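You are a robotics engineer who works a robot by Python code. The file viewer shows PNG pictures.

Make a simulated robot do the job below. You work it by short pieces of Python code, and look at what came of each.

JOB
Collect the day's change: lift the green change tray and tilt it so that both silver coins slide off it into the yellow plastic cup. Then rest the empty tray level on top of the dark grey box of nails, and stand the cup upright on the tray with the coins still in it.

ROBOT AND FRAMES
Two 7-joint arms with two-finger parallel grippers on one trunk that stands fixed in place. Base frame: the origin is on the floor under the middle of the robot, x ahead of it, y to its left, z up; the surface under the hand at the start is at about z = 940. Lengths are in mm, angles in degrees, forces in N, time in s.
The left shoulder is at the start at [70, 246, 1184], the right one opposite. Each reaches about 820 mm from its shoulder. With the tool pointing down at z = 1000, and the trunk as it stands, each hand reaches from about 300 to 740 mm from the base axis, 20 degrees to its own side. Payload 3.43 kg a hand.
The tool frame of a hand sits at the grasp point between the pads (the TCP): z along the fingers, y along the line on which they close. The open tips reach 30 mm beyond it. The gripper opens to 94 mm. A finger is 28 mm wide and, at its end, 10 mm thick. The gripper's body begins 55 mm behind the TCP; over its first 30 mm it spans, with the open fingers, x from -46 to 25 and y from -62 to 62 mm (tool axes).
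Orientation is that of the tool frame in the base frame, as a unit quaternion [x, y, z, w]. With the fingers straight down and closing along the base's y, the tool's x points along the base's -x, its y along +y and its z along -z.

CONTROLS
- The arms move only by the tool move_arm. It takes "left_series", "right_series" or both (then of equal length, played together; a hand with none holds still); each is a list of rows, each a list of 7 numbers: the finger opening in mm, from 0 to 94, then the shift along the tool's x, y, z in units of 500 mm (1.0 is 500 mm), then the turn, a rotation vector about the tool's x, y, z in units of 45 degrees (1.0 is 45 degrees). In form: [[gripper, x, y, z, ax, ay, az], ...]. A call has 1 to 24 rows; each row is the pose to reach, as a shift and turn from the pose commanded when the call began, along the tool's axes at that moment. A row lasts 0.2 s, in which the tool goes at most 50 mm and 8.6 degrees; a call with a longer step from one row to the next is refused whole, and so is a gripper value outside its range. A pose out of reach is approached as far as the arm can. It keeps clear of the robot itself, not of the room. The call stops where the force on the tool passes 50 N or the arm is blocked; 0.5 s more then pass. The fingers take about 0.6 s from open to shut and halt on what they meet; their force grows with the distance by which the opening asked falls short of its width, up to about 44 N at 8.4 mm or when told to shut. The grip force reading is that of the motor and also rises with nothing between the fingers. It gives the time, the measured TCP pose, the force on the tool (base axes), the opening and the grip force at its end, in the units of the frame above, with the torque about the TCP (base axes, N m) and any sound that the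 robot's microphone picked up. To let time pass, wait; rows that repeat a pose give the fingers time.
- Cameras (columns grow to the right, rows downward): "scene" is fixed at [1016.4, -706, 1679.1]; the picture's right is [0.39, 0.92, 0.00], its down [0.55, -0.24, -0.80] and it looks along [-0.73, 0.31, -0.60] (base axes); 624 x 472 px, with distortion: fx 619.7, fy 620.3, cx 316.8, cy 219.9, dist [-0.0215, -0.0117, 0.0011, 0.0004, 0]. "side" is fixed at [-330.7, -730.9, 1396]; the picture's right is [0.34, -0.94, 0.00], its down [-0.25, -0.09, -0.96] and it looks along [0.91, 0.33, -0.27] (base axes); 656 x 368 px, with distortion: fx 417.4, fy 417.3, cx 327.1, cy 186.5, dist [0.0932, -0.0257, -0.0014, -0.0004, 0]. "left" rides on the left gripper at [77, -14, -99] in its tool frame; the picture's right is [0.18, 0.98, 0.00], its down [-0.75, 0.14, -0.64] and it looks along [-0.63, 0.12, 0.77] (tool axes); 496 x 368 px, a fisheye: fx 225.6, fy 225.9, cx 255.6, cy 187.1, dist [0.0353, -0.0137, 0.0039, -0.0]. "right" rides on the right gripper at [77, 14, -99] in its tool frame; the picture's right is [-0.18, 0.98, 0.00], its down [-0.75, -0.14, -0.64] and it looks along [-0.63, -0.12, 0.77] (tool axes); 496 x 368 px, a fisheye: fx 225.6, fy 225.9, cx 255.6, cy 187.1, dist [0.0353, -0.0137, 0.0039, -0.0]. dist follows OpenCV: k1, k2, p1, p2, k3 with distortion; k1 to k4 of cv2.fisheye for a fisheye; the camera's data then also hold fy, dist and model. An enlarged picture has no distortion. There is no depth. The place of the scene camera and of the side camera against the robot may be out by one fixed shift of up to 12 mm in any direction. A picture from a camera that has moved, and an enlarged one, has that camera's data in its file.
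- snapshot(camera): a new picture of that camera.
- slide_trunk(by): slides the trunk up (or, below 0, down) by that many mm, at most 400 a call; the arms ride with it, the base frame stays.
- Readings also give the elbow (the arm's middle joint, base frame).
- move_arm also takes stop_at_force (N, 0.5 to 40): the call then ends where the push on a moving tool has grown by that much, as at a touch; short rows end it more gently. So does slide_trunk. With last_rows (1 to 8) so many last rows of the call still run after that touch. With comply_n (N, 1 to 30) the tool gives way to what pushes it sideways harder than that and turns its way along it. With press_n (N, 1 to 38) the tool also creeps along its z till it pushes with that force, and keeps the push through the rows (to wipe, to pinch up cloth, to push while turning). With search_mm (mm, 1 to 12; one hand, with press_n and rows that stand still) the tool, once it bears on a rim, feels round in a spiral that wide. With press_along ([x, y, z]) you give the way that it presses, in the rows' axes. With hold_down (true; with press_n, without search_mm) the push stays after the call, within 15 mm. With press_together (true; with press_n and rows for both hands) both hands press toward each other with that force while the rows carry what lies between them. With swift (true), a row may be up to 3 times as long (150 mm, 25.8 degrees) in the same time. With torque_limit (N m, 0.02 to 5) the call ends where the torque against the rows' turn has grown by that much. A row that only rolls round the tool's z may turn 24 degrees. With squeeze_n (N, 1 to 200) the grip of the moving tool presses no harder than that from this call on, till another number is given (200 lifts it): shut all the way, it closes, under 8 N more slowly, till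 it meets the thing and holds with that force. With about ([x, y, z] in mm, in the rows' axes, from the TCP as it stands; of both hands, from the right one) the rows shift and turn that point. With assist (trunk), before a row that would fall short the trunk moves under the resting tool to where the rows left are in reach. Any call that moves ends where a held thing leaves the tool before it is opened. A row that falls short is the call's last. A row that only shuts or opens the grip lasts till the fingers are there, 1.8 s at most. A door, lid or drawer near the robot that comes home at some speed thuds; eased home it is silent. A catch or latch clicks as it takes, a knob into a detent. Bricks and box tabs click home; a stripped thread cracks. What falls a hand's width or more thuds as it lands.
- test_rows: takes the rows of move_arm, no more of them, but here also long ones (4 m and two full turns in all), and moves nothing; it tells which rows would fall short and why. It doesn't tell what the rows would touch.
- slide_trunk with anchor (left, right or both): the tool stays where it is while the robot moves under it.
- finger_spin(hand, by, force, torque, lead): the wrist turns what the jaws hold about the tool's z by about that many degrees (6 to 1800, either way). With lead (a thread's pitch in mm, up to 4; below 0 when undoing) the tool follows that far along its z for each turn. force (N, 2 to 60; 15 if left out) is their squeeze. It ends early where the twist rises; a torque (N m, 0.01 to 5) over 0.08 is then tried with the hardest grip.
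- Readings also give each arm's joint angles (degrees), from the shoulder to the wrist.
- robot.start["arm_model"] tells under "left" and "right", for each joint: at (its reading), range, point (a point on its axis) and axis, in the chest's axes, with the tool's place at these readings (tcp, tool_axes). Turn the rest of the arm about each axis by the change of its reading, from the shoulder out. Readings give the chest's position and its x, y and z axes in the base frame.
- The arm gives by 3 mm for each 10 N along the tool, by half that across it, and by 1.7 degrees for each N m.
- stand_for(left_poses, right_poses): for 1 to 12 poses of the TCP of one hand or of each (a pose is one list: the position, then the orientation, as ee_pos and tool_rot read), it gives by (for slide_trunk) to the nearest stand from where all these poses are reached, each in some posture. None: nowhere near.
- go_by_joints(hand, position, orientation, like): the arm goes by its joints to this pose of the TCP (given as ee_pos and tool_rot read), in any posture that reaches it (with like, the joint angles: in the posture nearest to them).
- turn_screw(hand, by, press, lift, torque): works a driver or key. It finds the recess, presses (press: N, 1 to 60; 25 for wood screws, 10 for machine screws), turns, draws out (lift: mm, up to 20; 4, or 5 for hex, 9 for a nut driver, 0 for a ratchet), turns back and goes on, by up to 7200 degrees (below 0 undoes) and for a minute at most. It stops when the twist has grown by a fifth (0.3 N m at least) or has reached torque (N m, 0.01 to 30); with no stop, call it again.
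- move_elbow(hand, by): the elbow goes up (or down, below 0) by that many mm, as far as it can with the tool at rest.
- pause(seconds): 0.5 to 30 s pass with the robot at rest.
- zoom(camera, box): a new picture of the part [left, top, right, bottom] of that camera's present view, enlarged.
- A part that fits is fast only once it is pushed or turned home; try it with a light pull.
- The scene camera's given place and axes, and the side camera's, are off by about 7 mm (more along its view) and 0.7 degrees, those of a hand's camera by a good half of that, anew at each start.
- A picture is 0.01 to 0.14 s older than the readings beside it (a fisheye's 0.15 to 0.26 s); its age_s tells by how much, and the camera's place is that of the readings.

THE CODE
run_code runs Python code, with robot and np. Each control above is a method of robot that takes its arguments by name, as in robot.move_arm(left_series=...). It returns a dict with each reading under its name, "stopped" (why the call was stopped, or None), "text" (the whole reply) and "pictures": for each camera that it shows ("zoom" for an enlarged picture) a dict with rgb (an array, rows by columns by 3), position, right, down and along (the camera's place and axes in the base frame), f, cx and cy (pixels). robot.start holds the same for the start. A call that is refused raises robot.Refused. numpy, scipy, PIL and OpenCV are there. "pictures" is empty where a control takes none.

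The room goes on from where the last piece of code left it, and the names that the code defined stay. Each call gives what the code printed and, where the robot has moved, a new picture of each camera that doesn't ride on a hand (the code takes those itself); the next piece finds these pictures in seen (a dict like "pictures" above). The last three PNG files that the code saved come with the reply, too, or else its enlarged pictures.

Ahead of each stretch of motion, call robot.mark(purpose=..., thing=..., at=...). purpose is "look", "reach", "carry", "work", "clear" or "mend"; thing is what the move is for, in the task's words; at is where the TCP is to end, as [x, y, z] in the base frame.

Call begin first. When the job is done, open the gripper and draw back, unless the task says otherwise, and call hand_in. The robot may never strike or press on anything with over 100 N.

Request:
begin()

```text
The code runs in /workdir/runs/start0.
t: 0.0
left_ee_pos: [418.4, -68.2, 1333.9]
left_tool_rot: [0.0, 1.0, 0.0, 0.0]
left_wrist_force: [-0.8, 0.4, 0.2]
left_ft_torque: [0.0, 0.03, -0.01]
left_width: 94.2
left_finger_force: 0.1
left_joint angles: [152.0, -7.6, 59.4, 55.9, 24.9, -127.7, 98.5]
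left_elbow: [215.0, 183.1, 1426.5]
right_ee_pos: [387.8, -440.5, 1419.3]
right_tool_rot: [-0.001, 1.0, 0.0, 0.001]
right_wrist_force: [0.7, 0.7, 0.6]
right_ft_torque: [-0.01, -0.01, -0.01]
right_width: 93.9
right_finger_force: 0.0
right_joint angles: [166.5, -4.4, -48.0, 62.1, 136.3, 144.8, 80.7]
right_elbow: [159.3, -248.4, 1463.2]
trunk travel left (down, up): [-764.0, 76.0]
chest position: [0.4, -0.9, 1183.4]
chest axes: [[1.0, 0.0002, -0.0001], [-0.0002, 1.0, 0.0001], [0.0001, -0.0001, 1.0]]
at 0 s; pictures: scene, side
```

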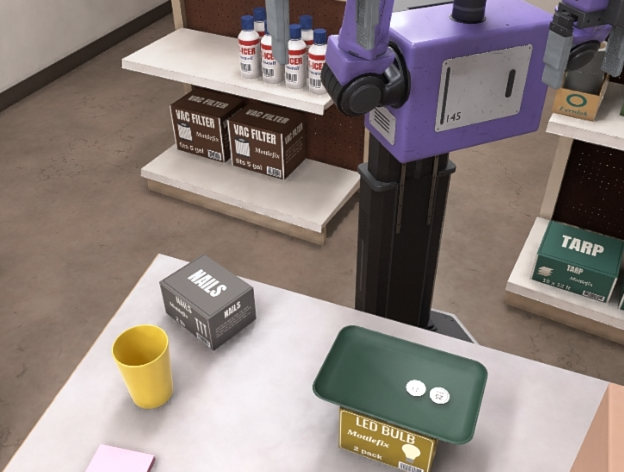

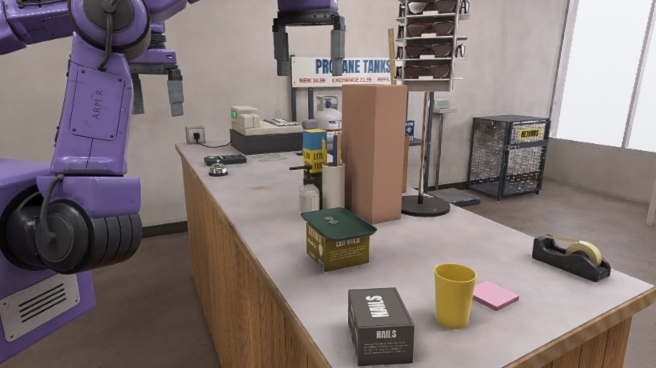

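```python
from PIL import Image
import cv2
print(robot.start.keys())
print(robot.start["arm_model"])
for k,v in robot.start['pictures'].items():
    print(k,{a:b for a,b in v.items() if a!='rgb'})
def save(p,name): Image.fromarray(np.asarray(p['rgb']).astype('uint8')).save(name)
z1=robot.zoom(camera='scene',box=[290,300,520,472])['pictures']['zoom']; save(z1,'z1.png')
z2=robot.zoom(camera='scene',box=[70,235,300,425])['pictures']['zoom']; save(z2,'z2.png')
z3=robot.zoom(camera='side',box=[280,190,400,280])['pictures']['zoom']; save(z3,'z3.png')
for z in (z1,z2,z3): print({a:b for a,b in z.items() if a!='rgb'}, z['rgb'].shape)
```

```text
dict_keys(['stopped', 'text', 't', 'left_ee_pos', 'left_tool_rot', 'left_wrist_force', 'left_ft_torque', 'left_width', 'left_finger_force', 'left_joint angles', 'left_elbow', 'right_ee_pos', 'right_tool_rot', 'right_wrist_force', 'right_ft_torque', 'right_width', 'right_finger_force', 'right_joint angles', 'right_elbow', 'trunk travel left (down, up)', 'chest position', 'chest axes', 'pictures', 'arm_model'])
{'left': {'at': [151.99, -7.61, 59.4, 55.91, 24.88, -127.7, 98.53], 'range': [[-66.0, 170.0], [-23.0, 147.0], [-147.0, 147.0], [2.0, 144.0], [-164.0, 164.0], [-164.0, 164.0], [-172.0, 172.0]], 'point': [[69.9, 177.2, 0.1], [69.9, 246.5, 0.0], [110.3, 235.0, 76.1], [216.4, 182.8, 243.4], [284.2, 110.2, 292.9], [418.1, -67.4, 340.5], [418.2, -67.4, 285.5]], 'axis': [[0.0, -1.0, 0.0001], [-0.8829, 0.0001, 0.4695], [-0.4654, 0.1323, -0.8752], [0.7916, 0.5045, -0.3446], [-0.5887, 0.7808, -0.2093], [-0.8567, 0.1285, 0.4995], [-0.0007, 0.0007, 1.0]], 'slides': [False, False, False, False, False, False, False], 'tcp': [418.2, -67.5, 150.5], 'tool_axes': [[-1.0, -0.0004, -0.0007], [-0.0004, 1.0, -0.0007], [0.0007, -0.0007, -1.0]]}, 'right':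 {'at': [166.46, -4.43, -48.01, 62.11, 136.34, 144.81, 80.71], 'range': [[-66.0, 170.0], [-23.0, 147.0], [-147.0, 147.0], [2.0, 144.0], [-164.0, 164.0], [-164.0, 164.0], [-172.0, 172.0]], 'point': [[69.9, -176.9, 0.1], [69.9, -246.1, 0.1], [90.1, -239.4, 84.3], [157.1, -245.7, 277.8], [228.5, -299.6, 343.6], [386.7, -440.4, 426.5], [386.8, -440.4, 371.5]], 'axis': [[0.0, -1.0, 0.0001], [0.9722, 0.0, -0.234], [0.2333, 0.0773, 0.9693], [0.7106, 0.6669, -0.2242], [0.6958, -0.6189, 0.3644], [0.8555, -0.1399, -0.4986], [0.0017, -0.0009, -1.0]], 'slides': [False, False, False, False, False, False, False], 'tcp': [387.1, -440.6, 236.5], 'tool_axes': [[-1.0, -0.0004, -0.0017], [-0.0004, 1.0, -0.0009], [0.0017, -0.0009, -1.0]]}}
scene {'position': array([1016.4, -706. , 1679.1]), 'right': array([0.391 , 0.9204, 0.    ]), 'down': array([ 0.5547, -0.2356, -0.798 ]), 'along': array([-0.7345,  0.312 , -0.6026]), 'f': 619.7, 'cx': 316.8, 'cy': 219.9, 'fy': 620.3, 'dist': array([-0.0215, -0.0117,  0.0011,  0.0004,  0.    ]), 'model': 'radial', 'age_s': 0.071}
right {'position': array([ 309.7, -426.8, 1518.6]), 'right': array([1.839e-01, 9.829e-01, 7.000e-04]), 'down': array([ 0.7527, -0.1414,  0.643 ]), 'along': array([ 0.6322, -0.1177, -0.7659]), 'f': 225.6, 'cx': 255.6, 'cy': 187.1, 'fy': 225.9, 'dist': array([ 0.0353, -0.0137,  0.0039, -0.    ]), 'model': 'fisheye', 'age_s': 0.25}
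left {'position': array([ 341.1,  -82.7, 1432.1]), 'right': array([-1.846e-01,  9.828e-01, -4.000e-04]), 'down': array([0.7537, 0.1419, 0.6418]), 'along': array([ 0.6308,  0.1181, -0.7668]), 'f': 225.6, 'cx': 255.6, 'cy': 187.1, 'fy': 225.9, 'dist': array([ 0.0353, -0.0137,  0.0039, -0.    ]), 'model': 'fisheye', 'age_s': 0.233}
side {'position': array([-330.7, -730.9, 1396. ]), 'right': array([ 0.342 , -0.9397,  0.    ]), 'down': array([-0.2513, -0.0915, -0.9636]), 'along': array([ 0.9055,  0.3296, -0.2674]), 'f': 417.4, 'cx': 327.1, 'cy': 186.5, 'fy': 417.3, 'dist': array([ 0.0932, -0.0257, -0.0014, -0.0004,  0.    ]), 'model': 'radial', 'age_s': 0.076}
{'position': array([1016.4, -706. , 1679.1]), 'right': array([0.391 , 0.9204, 0.    ]), 'down': array([ 0.5547, -0.2356, -0.798 ]), 'along': array([-0.7345,  0.312 , -0.6026]), 'f': 1672.2, 'cx': 72.6, 'cy': -214.0, 'age_s': 0.071} (471, 624, 3)
{'position': array([1016.4, -706. , 1679.1]), 'right': array([0.391 , 0.9204, 0.    ]), 'down': array([ 0.5547, -0.2356, -0.798 ]), 'along': array([-0.7345,  0.312 , -0.6026]), 'f': 1528.6, 'cx': 639.0, 'cy': -37.1, 'age_s': 0.071} (471, 624, 3)
{'position': array([-330.7, -730.9, 1396. ]), 'right': array([ 0.342 , -0.9397,  0.    ]), 'down': array([-0.2513, -0.0915, -0.9636]), 'along': array([ 0.9055,  0.3296, -0.2674]), 'f': 1736.4, 'cx': 274.5, 'cy': -14.6, 'age_s': 0.076} (373, 656, 3)
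at 0 s; pictures: z1.png, z2.png, z3.png
```

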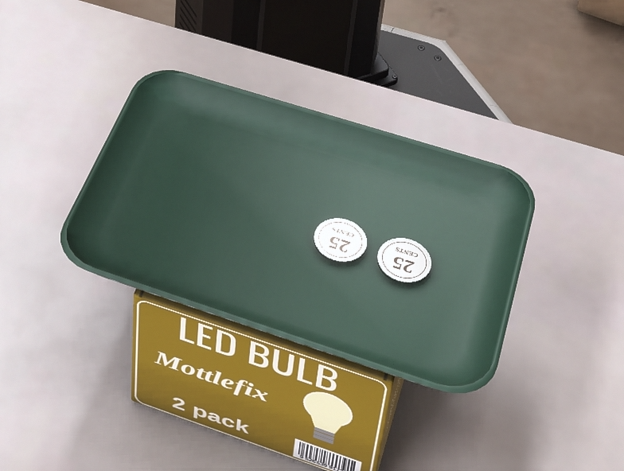

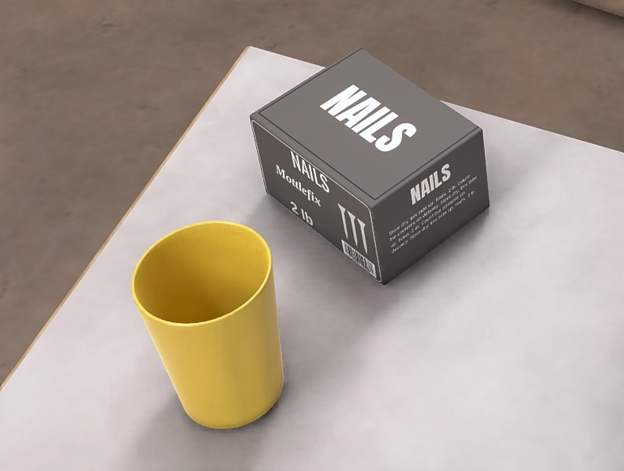

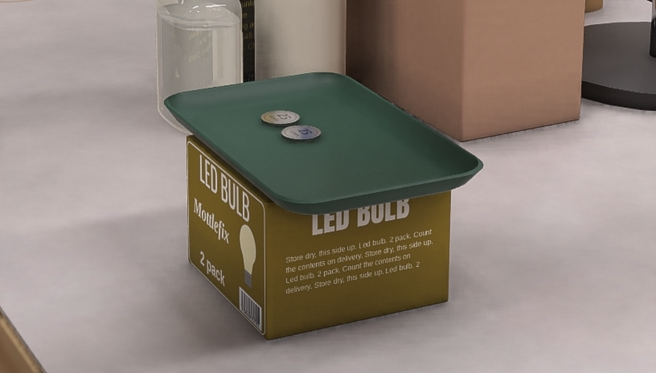

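```python
z4=robot.zoom(camera='side',box=[330,250,530,368])['pictures']['zoom']; save(z4,'z4.png')
P0=robot.start['pictures']
def up(p,name,s=2): Image.fromarray(np.asarray(p['rgb']).astype('uint8')).resize((p['rgb'].shape[1]*s,p['rgb'].shape[0]*s),Image.LANCZOS).save(name)
up(P0['left'],'l.png'); up(P0['right'],'r.png')
print({a:b for a,b in z4.items() if a!='rgb'})
```

```text
{'position': array([-330.7, -730.9, 1396. ]), 'right': array([ 0.342 , -0.9397,  0.    ]), 'down': array([-0.2513, -0.0915, -0.9636]), 'along': array([ 0.9055,  0.3296, -0.2674]), 'f': 1335.5, 'cx': 5.1, 'cy': -199.6, 'age_s': 0.076}
at 0 s; pictures: z4.png, l.png, r.png
```

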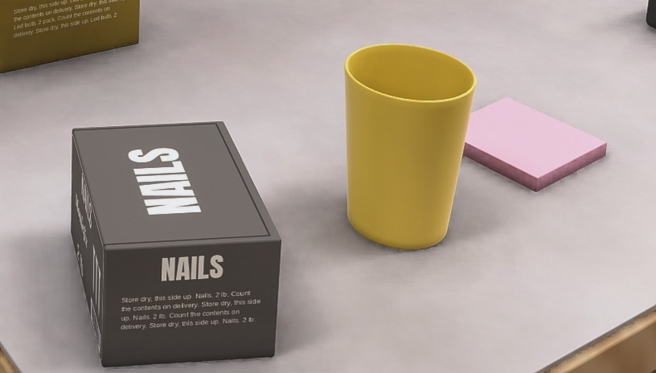

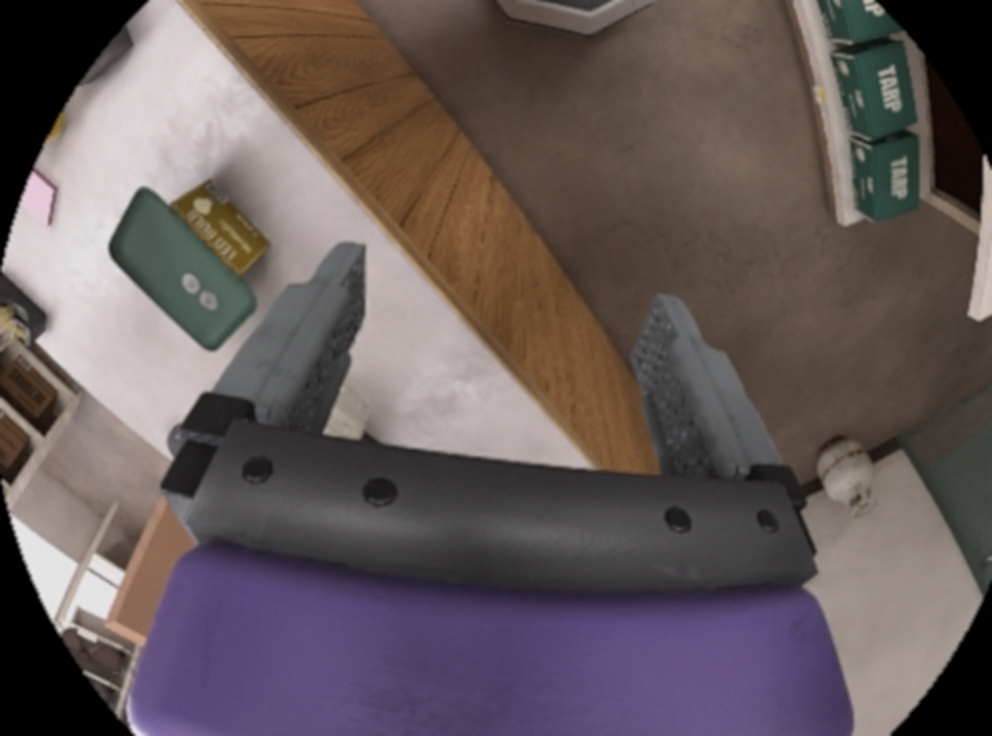

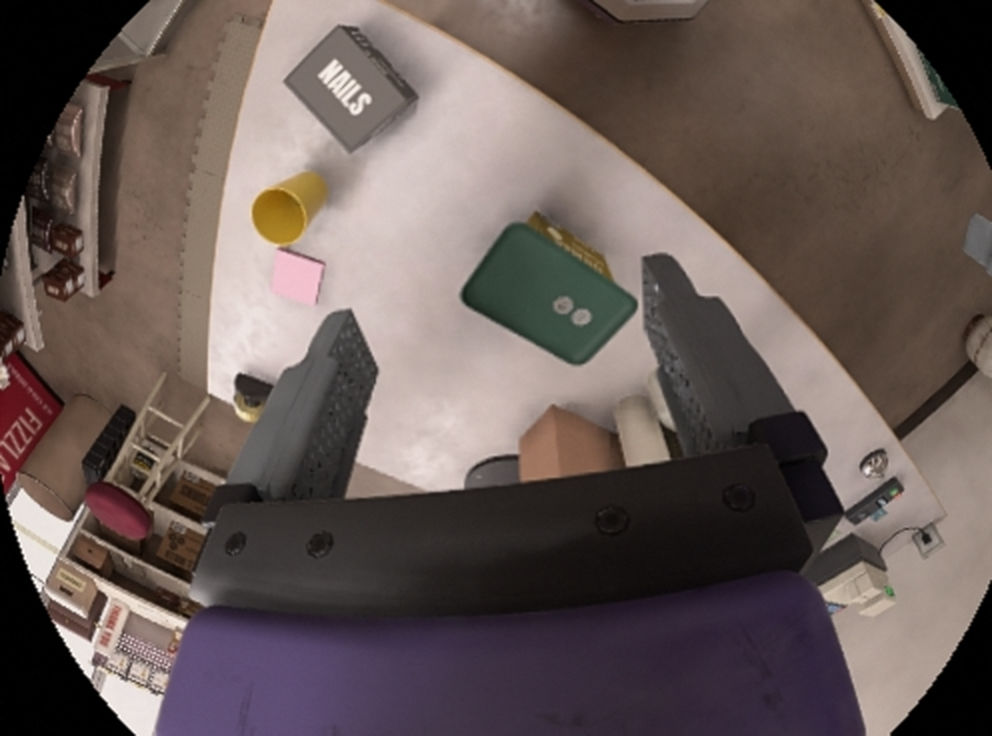

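```python
from scipy.spatial.transform import Rotation as Rot
from scipy.optimize import least_squares
np.set_printoptions(precision=2,suppress=True,linewidth=160)
def Kmat(p): return np.array([[p['f'],0,p['cx']],[0,p.get('fy',p['f']),p['cy']],[0,0,1.]])
def ray(p,u,v):
    K=Kmat(p); pt=np.array([[[u,v]]],float)
    m=p.get('model')
    if m=='fisheye': x,y=cv2.fisheye.undistortPoints(pt,K,np.array(p['dist'],float))[0,0]
    elif m is not None and 'dist' in p: x,y=cv2.undistortPoints(pt,K,np.array(p['dist'],float))[0,0]
    else: x,y=(u-p['cx'])/p['f'],(v-p['cy'])/p['f']
    d=x*np.array(p['right'])+y*np.array(p['down'])+np.array(p['along'])
    return np.array(p['position'],float),d/np.linalg.norm(d)
def proj(p,X):
    X=np.atleast_2d(np.array(X,float))-np.array(p['position'])
    C=X@np.array([p['right'],p['down'],p['along']]).T
    K=Kmat(p); m=p.get('model')
    if m=='fisheye':
        r=np.hypot(C[:,0],C[:,1]); th=np.arctan2(r,C[:,2]); k=p['dist']
        td=th*(1+k[0]*th**2+k[1]*th**4+k[2]*th**6+k[3]*th**8)
        return np.c_[K[0,0]*td*C[:,0]/r+K[0,2],K[1,1]*td*C[:,1]/r+K[1,2]]
    d=np.array(p['dist'],float) if (m is not None and 'dist' in p) else np.zeros(5)
    return cv2.projectPoints(C.reshape(-1,1,3),np.zeros(3),np.zeros(3),K,d)[0].reshape(-1,2)
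def onz(p,u,v,z):
    o,d=ray(p,u,v); return o+d*(z-o[2])/d[2]
def tri(*obs):
    A=np.zeros((3,3));b=np.zeros(3);rs=[ray(*o) for o in obs]
    for o,d in rs:
        M=np.eye(3)-np.outer(d,d);A+=M;b+=M@o
    X=np.linalg.solve(A,b)
    return X,[round(float(np.linalg.norm(np.cross(X-o,d))),1) for o,d in rs]
R0=P0['right'];L0=P0['left']
print('coin1',tri((z1,340,239),(z3,301,132),(R0,563/2,305/2),(L0,191/2,284/2)))
print('coin2',tri((z1,404,259),(z3,280,117),(R0,581/2,316/2),(L0,208/2,299/2)))
print('coin1',tri((z1,340,239),(z3,301,132)))
print('coin2',tri((z1,404,259),(z3,280,117)))
# nails top corners
print('n1',tri((z2,360,47),(z4,104,250),(R0,341/2,26/2)))
print('n2',tri((z2,250,116),(z4,281,239),(R0,285/2,80/2)))
print('n3',tri((z2,372,208),(z4,222,121),(R0,351/2,151/2)))
print('n4',tri((z2,482,128),(z4,72,129),(R0,408/2,95/2)))
print('n1',tri((z2,360,47),(z4,104,250)))
print('n2',tri((z2,250,116),(z4,281,239)))
print('n3',tri((z2,372,208),(z4,222,121)))
print('n4',tri((z2,482,128),(z4,72,129)))
print('n2b',tri((z2,267,192),(z4,274,356)))
print('cup',tri((z2,202,272),(z4,410,72),(R0,279/2,216/2)))
print('cup',tri((z2,202,272),(z4,410,72)))
```

```text
coin1 (array([ 606.3 , -407.58, 1034.58]), [11.7, 5.5, 9.6, 3.3])
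coin2 (array([ 626.63, -386.71, 1034.17]), [12.7, 5.0, 9.6, 5.0])
coin1 (array([ 606.6 , -400.74, 1031.51]), [6.7, 6.7])
coin2 (array([ 628.26, -379.27, 1031.41]), [6.9, 6.9])
n1 (array([ 227.05, -581.03, 1015.05]), [9.9, 7.5, 11.0])
n2 (array([ 263.35, -660.99, 1015.41]), [7.9, 6.3, 9.3])
n3 (array([ 368.75, -611.09, 1014.95]), [8.1, 5.5, 9.3])
n4 (array([ 327.86, -531.28, 1014.82]), [10.2, 4.3, 9.0])
n1 (array([ 219.3 , -576.52, 1012.63]), [5.5, 5.5])
n2 (array([ 256.88, -657.35, 1012.51]), [4.3, 4.3])
n3 (array([ 365.17, -606.78, 1011.48]), [4.4, 4.4])
n4 (array([ 327.11, -526.37, 1012.28]), [6.1, 6.1])
n2b (array([ 257.61, -657.05,  944.38]), [4.7, 4.7])
cup (array([ 409.21, -711.29, 1045.44]), [6.4, 6.6, 9.2])
cup (array([ 403.35, -707.94, 1041.01]), [3.0, 3.0])
at 0 s; pictures: none, as the robot has not moved
```

```python
r1=robot.zoom(camera='right',box=[215,90,335,195])['pictures']['zoom']; save(r1,'r1.png')
r2=robot.zoom(camera='right',box=[100,0,240,160])['pictures']['zoom']; save(r2,'r2.png')
l1=robot.zoom(camera='left',box=[40,80,150,185])['pictures']['zoom']; save(l1,'l1.png')
for z in (r1,r2,l1): print({a:b for a,b in z.items() if a!='rgb'}, z['rgb'].shape)
```

```text
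{'position': array([ 309.7, -426.8, 1518.6]), 'right': array([0.18, 0.98, 0.  ]), 'down': array([ 0.75, -0.14,  0.64]), 'along': array([ 0.63, -0.12, -0.77]), 'f': 853.1, 'cx': 164.2, 'cy': 434.9, 'age_s': 0.25} (496, 496, 3)
{'position': array([ 309.7, -426.8, 1518.6]), 'right': array([0.18, 0.98, 0.  ]), 'down': array([ 0.75, -0.14,  0.64]), 'along': array([ 0.63, -0.12, -0.77]), 'f': 407.8, 'cx': 489.0, 'cy': 545.0, 'age_s': 0.25} (496, 496, 3)
{'position': array([ 341.1,  -82.7, 1432.1]), 'right': array([-0.18,  0.98, -0.  ]), 'down': array([0.75, 0.14, 0.64]), 'along': array([ 0.63,  0.12, -0.77]), 'f': 486.1, 'cx': 739.6, 'cy': 433.8, 'age_s': 0.233} (496, 496, 3)
at 0 s; pictures: r1.png, r2.png, l1.png
```

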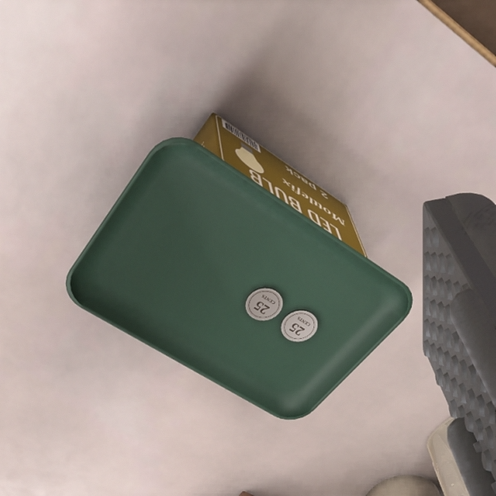

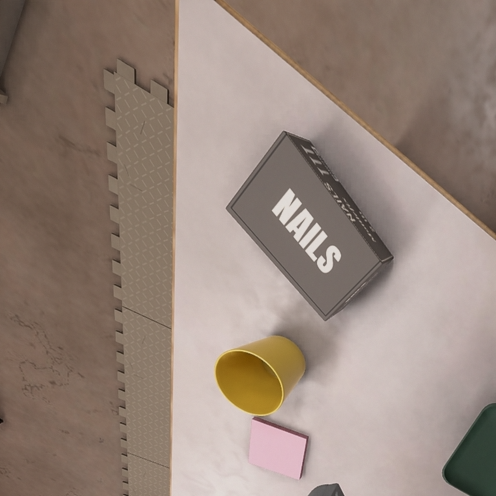

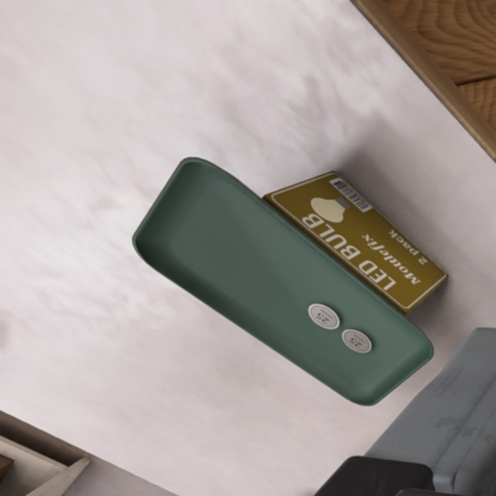

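```python
z5=robot.zoom(camera='side',box=[110,0,370,130])['pictures']['zoom']; save(z5,'z5.png')
z6=robot.zoom(camera='scene',box=[220,0,350,100])['pictures']['zoom']; save(z6,'z6.png')
z7=robot.zoom(camera='scene',box=[500,0,624,110])['pictures']['zoom']; save(z7,'z7.png')
def pose(r,h): return np.array(r[h+'_ee_pos'],float),Rot.from_quat(r[h+'_tool_rot'])
for h in ('left','right'):
    p,R=pose(robot.start,h)
    T=[p+R.apply([0,s*52,30]) for s in (-1,1)]
    print(h,T,proj(z5,T),proj(z6,T),proj(z7,T))
```

```text
left [array([ 418.4, -120.2, 1303.9]), array([ 418.4,  -16.2, 1303.9])] [[167.91 286.82]
 [ 69.74 282.67]] [[1504.16  450.18]
 [1780.57  391.02]] [[211.53 411.24]
 [460.45 357.97]]
right [array([ 387.96, -492.5 , 1389.3 ]), array([ 387.76, -388.5 , 1389.3 ])] [[577.7  183.39]
 [438.84 182.93]] [[258.61 341.02]
 [644.23 274.7 ]] [[-910.12  312.94]
 [-562.85  253.21]]
at 0 s; pictures: z5.png, z6.png, z7.png
```

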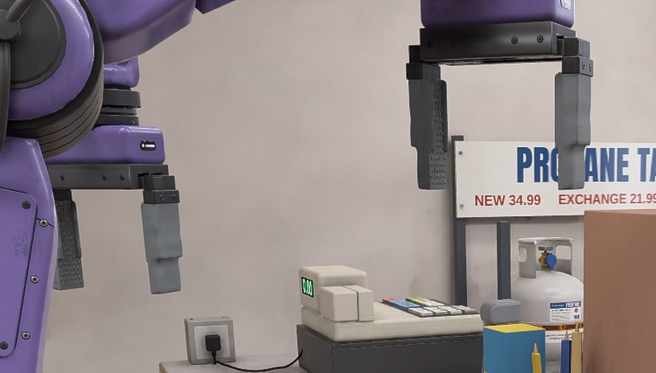

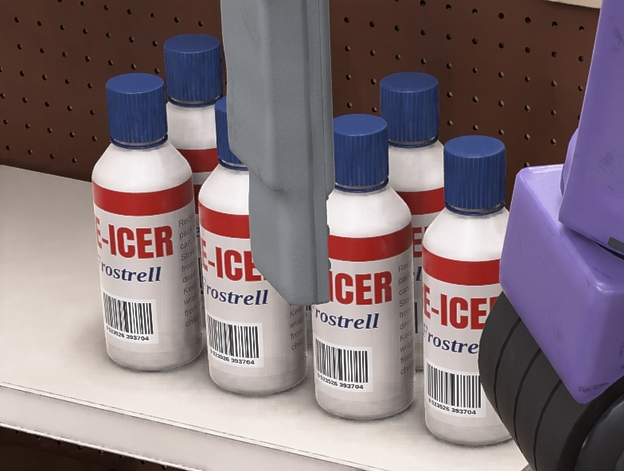

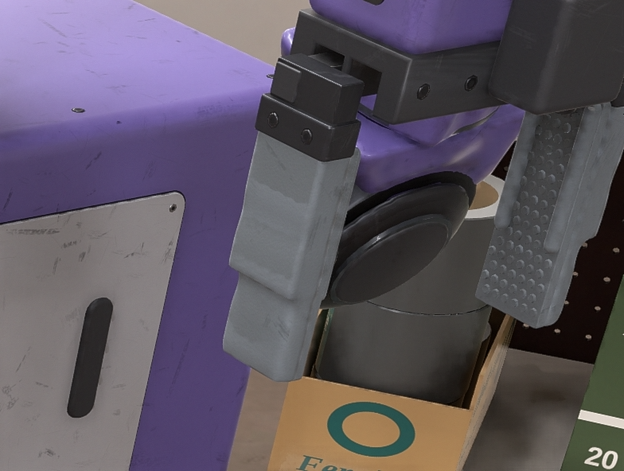

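```python
def corr(p,d):
    q=dict(p); R=Rot.from_rotvec(np.radians(d[3:6]))
    q['position']=np.array(p['position'])+d[:3]
    for k in ('right','down','along'): q[k]=R.apply(p[k])
    return q
cams=['scene','side','left','right']
pts={
'c1':[('scene',z1,340.5,239.5),('side',z3,301,132.5),('right',r1,264,304.5),('left',l1,324,316)],
'c2':[('scene',z1,404,259.5),('side',z3,280,117.5),('right',r1,299.5,325.5),('left',l1,356.5,341)],
'n1':[('scene',z2,360,47),('side',z4,104,250),('right',r2,284,131)],
'n2':[('scene',z2,250,116),('side',z4,281,239),('right',r2,226,208)],
'n3':[('scene',z2,372,208),('side',z4,222,121),('right',r2,326,320.5)],
'n4':[('scene',z2,482,128),('side',z4,72,129),('right',r2,382,261)],
'n2b':[('scene',z2,267,192),('side',z4,274,356)],
'n1b':[('side',z4,102,366),('right',r2,308,140)],
'n4b':[('scene',z2,489,207),('right',r2,393,258)],
'cup':[('scene',z2,202.5,272.5),('side',z4,410,72),('right',r2,249.5,382)],
'b1b':[('side',z3,266,339),('right',r1,214,112.5),('left',l1,333,170)],
'b2b':[('side',z3,189,261),('right',r1,347,206),('left',l1,449,276)],
'b2t':[('side',z3,187,136),('left',l1,405,313)],
}
pl,Rl=pose(robot.start,'left');pr,Rr=pose(robot.start,'right')
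fixed=[('scene',z6,292,293,pr+Rr.apply([0,-52,30])),('scene',z7,263,364,pl+Rl.apply([0,-52,30])),('scene',z7,520,310,pl+Rl.apply([0,52,30])),
('side',z5,165,292,pl+Rl.apply([0,-52,30])),('side',z5,69,288,pl+Rl.apply([0,52,30])),('side',z5,571,189,pr+Rr.apply([0,-52,30])),('side',z5,432,189,pr+Rr.apply([0,52,30]))]
names=list(pts)
X0=np.array([tri(*[o[1:] for o in pts[n]])[0] for n in names])
def res(x):
    D={c:x[6*i:6*i+6] for i,c in enumerate(cams)};X=x[24:].reshape(-1,3);r=[]
    for c in cams:
        s=(9,0.6) if c in('scene','side') else (2.5,0.3)
        r+=list(D[c][:3]/s[0])+list(D[c][3:]/s[1])
    for n,Xi in zip(names,X):
        for c,p,u,v in pts[n]: r+=list((proj(corr(p,D[c]),Xi)[0]-[u,v])/1.0)
    for c,p,u,v,Xi in fixed: r+=list((proj(corr(p,D[c]),Xi)[0]-[u,v])/(5 if c=='scene' else 2))
    I={n:Xi for n,Xi in zip(names,X)}
    for g in (['n1','n2','n3','n4'],['n2b','n1b','n4b','b1b','b2b'],['c1','c2']):
        zs=np.array([I[n][2] for n in g]); r+=list((zs-zs.mean())/0.5)
    return np.array(r)
s=least_squares(res,np.r_[np.zeros(24),X0.ravel()])
D={c:s.x[6*i:6*i+6] for i,c in enumerate(cams)}
for c in cams: print(c,D[c])
W=dict(zip(names,s.x[24:].reshape(-1,3)))
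for n in names: print(n,W[n])
print(s.cost,np.round(s.fun,1))
```

```text
scene [-6.11  2.07 -8.77 -0.82 -0.16  0.45]
side [ -0.96 -10.12   0.47   0.13  -0.23   0.29]
left [ 0.95  0.2  -0.18 -0.01 -0.15  0.11]
right [-1.11  3.05 -1.61  0.37  0.26 -0.18]
c1 [ 607.25 -410.83 1032.55]
c2 [ 628.2  -389.64 1032.55]
n1 [ 225.27 -586.78 1010.67]
n2 [ 263.26 -667.11 1011.08]
n3 [ 370.57 -616.12 1011.12]
n4 [ 331.3  -536.34 1011.1 ]
n2b [ 263.2  -667.24  943.23]
n1b [ 225.03 -587.31  943.49]
n4b [ 333.53 -537.41  943.28]
cup [ 409.56 -716.4  1041.44]
b1b [ 509.23 -424.71  943.43]
b2b [ 593.15 -341.24  943.18]
b2t [ 593.1  -341.77 1026.63]
10.861417953482489 [-0.7  0.2 -1.  -1.4 -0.3  0.7 -0.1 -1.1  0.1  0.2 -0.4  0.5  0.4  0.1 -0.1 -0.  -0.5  0.4 -0.4  1.2 -0.6  1.2  0.9 -0.6 -0.   0.2 -0.  -0.   0.2 -0.5 -0.4
  0.5  0.2 -0.1  0.1  0.  -0.1  0.  -0.  -0.1 -0.2  0.4  0.1 -0.9  0.1 -0.9 -0.   0.2 -0.1  0.1  0.  -0.   0.6  0.   0.3  0.3 -0.5  0.1 -0.4  0.  -0.7  0.4
 -0.2  0.8  0.  -0.2  0.1 -0.1  0.5  0.2  1.1 -0.4 -0.1 -0.2  0.1  0.2 -0.1 -0.4  0.   0.4  0.3  0.8  0.   0.2 -0.2 -0.2  0.2  0.3 -0.5 -0.2 -0.3  0.2 -0.4
 -0.   0.4 -0.4  0.5 -0.6  0.2  0.2  0.2  0.2 -0.3 -0.2  0.2  0.1 -0.3  0.  -0.7  0.2  0.2 -0.  -0.6  0.2  0.2  0.2 -0.2  0.3 -0.1  0.2 -0.3 -0.   0. ]
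at 0 s; pictures: none, as the robot has not moved
```

```python
C=lambda p,c: corr(p,D[c])
def greenmask(p):
    hsv=cv2.cvtColor(np.asarray(p['rgb']).astype('uint8'),cv2.COLOR_RGB2HSV)
    m=((hsv[...,0]>50)&(hsv[...,0]<95)&(hsv[...,1]>40)).astype('uint8')
    m=cv2.morphologyEx(m,cv2.MORPH_OPEN,np.ones((3,3)))
    cs,_=cv2.findContours(m,cv2.RETR_EXTERNAL,cv2.CHAIN_APPROX_NONE)
    return max(cs,key=cv2.contourArea)[:,0].astype(float)
def rrect(L,Wd,r,n=12):
    P=[]
    for k,(sx,sy) in enumerate([(1,1),(-1,1),(-1,-1),(1,-1)]):
        for a in np.linspace(0,np.pi/2,n)+k*np.pi/2:
            P.append([sx*(L/2-r)+r*np.cos(a),sy*(Wd/2-r)+r*np.sin(a),0])
    return np.array(P)
def sdf(P,L,Wd,r):
    q=np.abs(P[:,:2])-[L/2-r,Wd/2-r]
    return np.linalg.norm(np.maximum(q,0),axis=1)+np.minimum(q.max(1),0)-r
views=[(C(z1,'scene')),(C(r1,'right')),(C(l1,'left'))]
RS=[]
for p in views:
    c=greenmask(p)[::6]; rs=[ray(p,*uv) for uv in c]; RS.append((rs[0][0],np.array([r[1] for r in rs])))
def f(x):
    out=[]
    for o,d in RS:
        P=o+d*((x[2]-o[2])/d[:,2])[:,None]-x[:3]
        P=Rot.from_euler('z',-x[3],degrees=True).apply(P)
        out+=list(sdf(P,*x[4:7]))
    return np.array(out)
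s=least_squares(f,[600,-430,1040,45,190,130,18],loss='soft_l1',f_scale=0.5); print(s.x,np.std(s.fun)); TR=s.x
def draw(p,curves,name,s=2):
    im=cv2.resize(np.asarray(p['rgb']).astype('uint8'),None,fx=s,fy=s,interpolation=cv2.INTER_CUBIC)
    for c in curves:
        uv=(proj(p,c)+0.5)*s-0.5
        cv2.polylines(im,[np.round(uv*16).astype('int32')],True,(255,0,0),1,cv2.LINE_AA,4)
    Image.fromarray(im).save(name)
RT=Rot.from_euler('z',TR[3],degrees=True)
rim=RT.apply(rrect(*TR[4:7]))+TR[:3]
draw(C(z3,'side'),[rim],'a.png')
loc=lambda X: RT.inv().apply(np.array(X)-TR[:3])
for n in ('c1','c2','b1b','b2b','b2t'): print(n,loc(W[n]))
b3=onz(C(z3,'side'),448,301,943.3);print('b3',b3,loc(b3))
b3=onz(C(z1,'scene'),131,398,943.3);print('b3',b3,loc(b3))
z8=robot.zoom(camera='side',box=[320,212,390,252])['pictures']['zoom']; save(z8,'z8.png')
z9=robot.zoom(camera='side',box=[270,60,470,250])['pictures']['zoom']; up(z9,'z9.png')
```

```text
[ 593.16 -424.78 1039.12   44.99  196.    124.61   15.82] 15.314139515863697
c1 [19.83 -0.1  -6.57]
c2 [49.62  0.08 -6.57]
b1b [-59.31  59.39 -95.69]
b2b [ 59.05  59.09 -95.94]
b2t [ 58.64  58.75 -12.49]
b3 [ 593.24 -508.86  943.3 ] [-59.39 -59.52 -95.82]
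b3 [ 592.3  -509.15  943.3 ] [-60.26 -59.06 -95.82]
at 0 s; pictures: a.png, z8.png, z9.png
```

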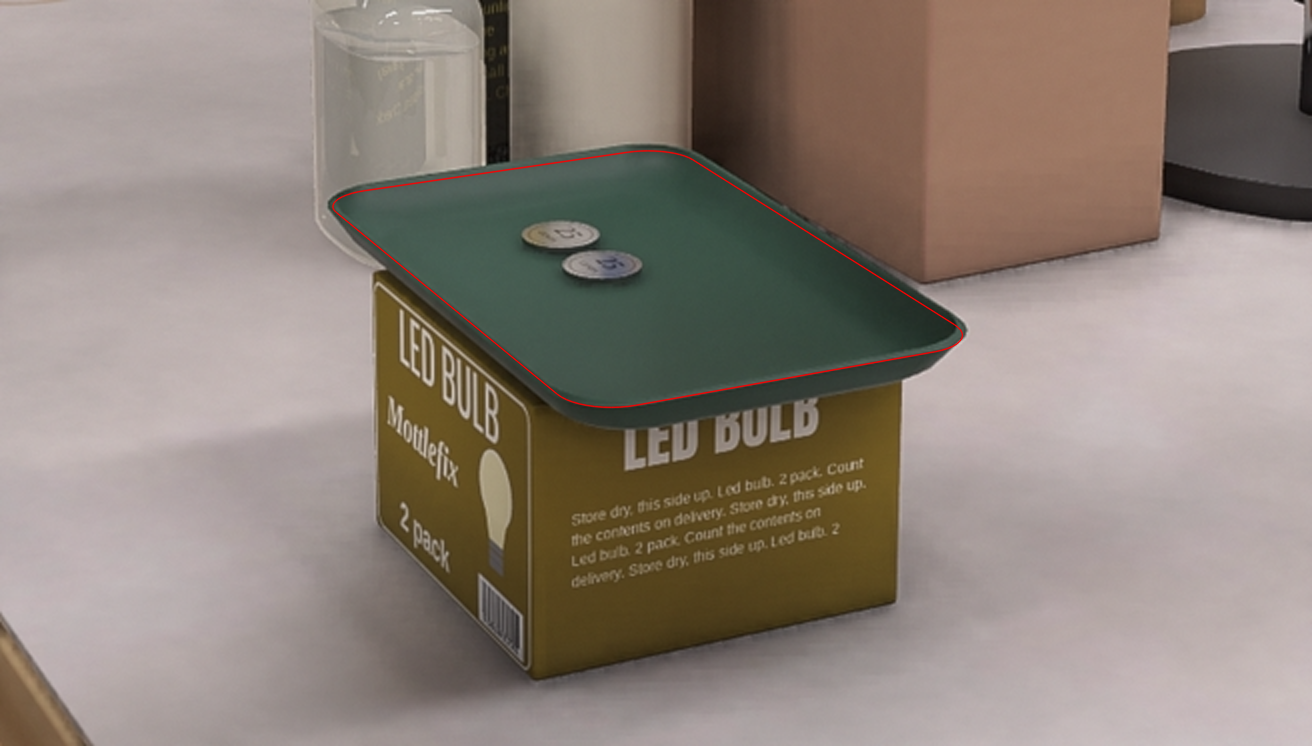

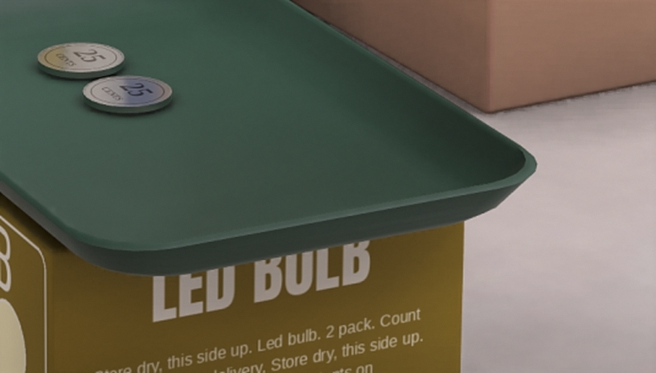

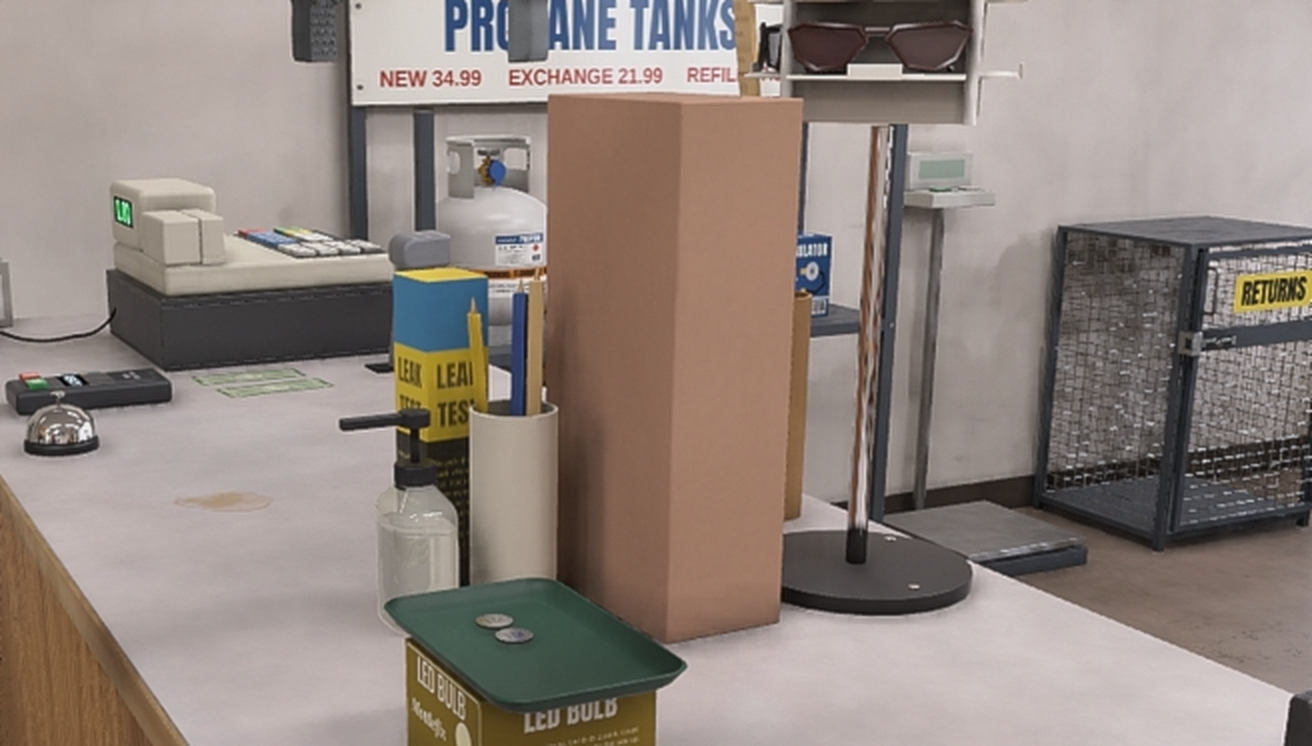

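```python
s=least_squares(f,TR,loss='cauchy',f_scale=0.3); print(s.x,np.median(abs(s.fun))); TR=s.x
RT=Rot.from_euler('z',TR[3],degrees=True)
rim=RT.apply(rrect(*TR[4:7]))+TR[:3]
def ymask(p,box):
    hsv=cv2.cvtColor(np.asarray(p['rgb']).astype('uint8'),cv2.COLOR_RGB2HSV)
    m=((hsv[...,0]>15)&(hsv[...,0]<35)&(hsv[...,1]>100)).astype('uint8')
    mm=np.zeros_like(m);mm[box[1]:box[3],box[0]:box[2]]=1
    cs,_=cv2.findContours(m*mm,cv2.RETR_EXTERNAL,cv2.CHAIN_APPROX_NONE)
    return max(cs,key=cv2.contourArea)[:,0].astype(float)
def circ(c,r,n=48):
    a=np.linspace(0,2*np.pi,n,endpoint=False); return np.array(c)+np.c_[r*np.cos(a),r*np.sin(a),0*a]
CV=[(C(z2,'scene'),ymask(z2,[120,200,300,440])),(C(z4,'side'),ymask(z4,[330,30,490,260])),(C(r2,'right'),ymask(r2,[205,325,315,425]))]
def g(x):
    P=np.r_[circ([x[0],x[1],x[2]],x[3]),circ([x[0],x[1],944.5],x[4])];out=[]
    for p,c in CV:
        h=cv2.convexHull(proj(p,P).astype('float32'))
        out+=[cv2.pointPolygonTest(h,(float(u),float(v)),True)-0.3 for u,v in c[::5]]
    return np.array(out)
s=least_squares(g,[409,-716,1041,39,30],diff_step=None,jac=lambda x:np.array([(g(x+e*0.1)-g(x-e*0.1))/0.2 for e in np.eye(5)]).T,loss='soft_l1'); print('cup',s.x,np.std(s.fun)); CUP=s.x
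S9=C(z9,'side')
for n,(u,v) in dict(tbox1=(667,644),tbox2=(779,622),bottle=(418,635),stand=(872,575)).items(): print(n,onz(S9,u/2,v/2,943.3), loc(onz(S9,u/2,v/2,943.3)))
print('tbox top',tri((S9,681/2,103/2),(C(P0['scene'],'scene'),609,384)))
RR=C(R0,'right')
for n,(u,v) in dict(tb=(554,405),tb2=(520,440),pen=(632,397),bottle=(655,385),tape=(252,385),pad=(298,276)).items(): print(n,onz(RR,u/2,v/2,943.3))
SS=C(P0['side'],'side')
for n,(u,v) in dict(tape1=(532,257),tape2=(598,282),edge1=(177,145),edge2=(330,366),corner=(654,288)).items(): print(n,onz(SS,u,v,943.3))
print('corner',onz(C(z2,'scene'),248,46,943.3),onz(C(z2,'scene'),620,150,943.3),onz(C(z2,'scene'),2,388,943.3))
draw(C(z1,'scene'),[rim],'a.png');draw(C(r1,'right'),[rim],'b.png');draw(C(l1,'left'),[rim],'c.png')
```

```text
[ 592.92 -425.21 1039.93   44.96  196.24  127.37   17.61] 0.8582833462921613
cup [ 409.66 -716.51 1042.56   35.96   28.32] 1.0483294382607962
tbox1 [ 859.69 -449.27  943.3 ] [ 171.75 -205.53  -96.63]
tbox2 [ 940.97 -522.11  943.3 ] [ 177.8  -314.51  -96.63]
bottle [ 811.29 -257.99  943.3 ] [272.67 -35.98 -96.63]
stand [1092.52 -576.27  943.3 ] [ 246.76 -459.92  -96.63]
tbox top (array([ 856.51, -448.73, 1356.47]), [0.1, 0.1])
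tb [ 860.6  -448.51  943.3 ]
tb2 [ 939.06 -523.18  943.3 ]
pen [ 869.51 -309.29  943.3 ]
bottle [ 849.23 -267.6   943.3 ]
tape [ 709.62 -989.93  943.3 ]
pad [ 527.8  -787.31  943.3 ]
tape1 [ 771.93 -881.39  943.3 ]
tape2 [  681.95 -1000.78   943.3 ]
edge1 [1841.56 1083.28  943.3 ]
edge2 [ 209.45 -545.58  943.3 ]
corner [  694.98 -1101.49   943.3 ]
corner [ 110.84 -649.91  943.3 ] [ 318.69 -439.85  943.3 ] [ 358.03 -840.3   943.3 ]
at 0 s; pictures: a.png, b.png, c.png
```

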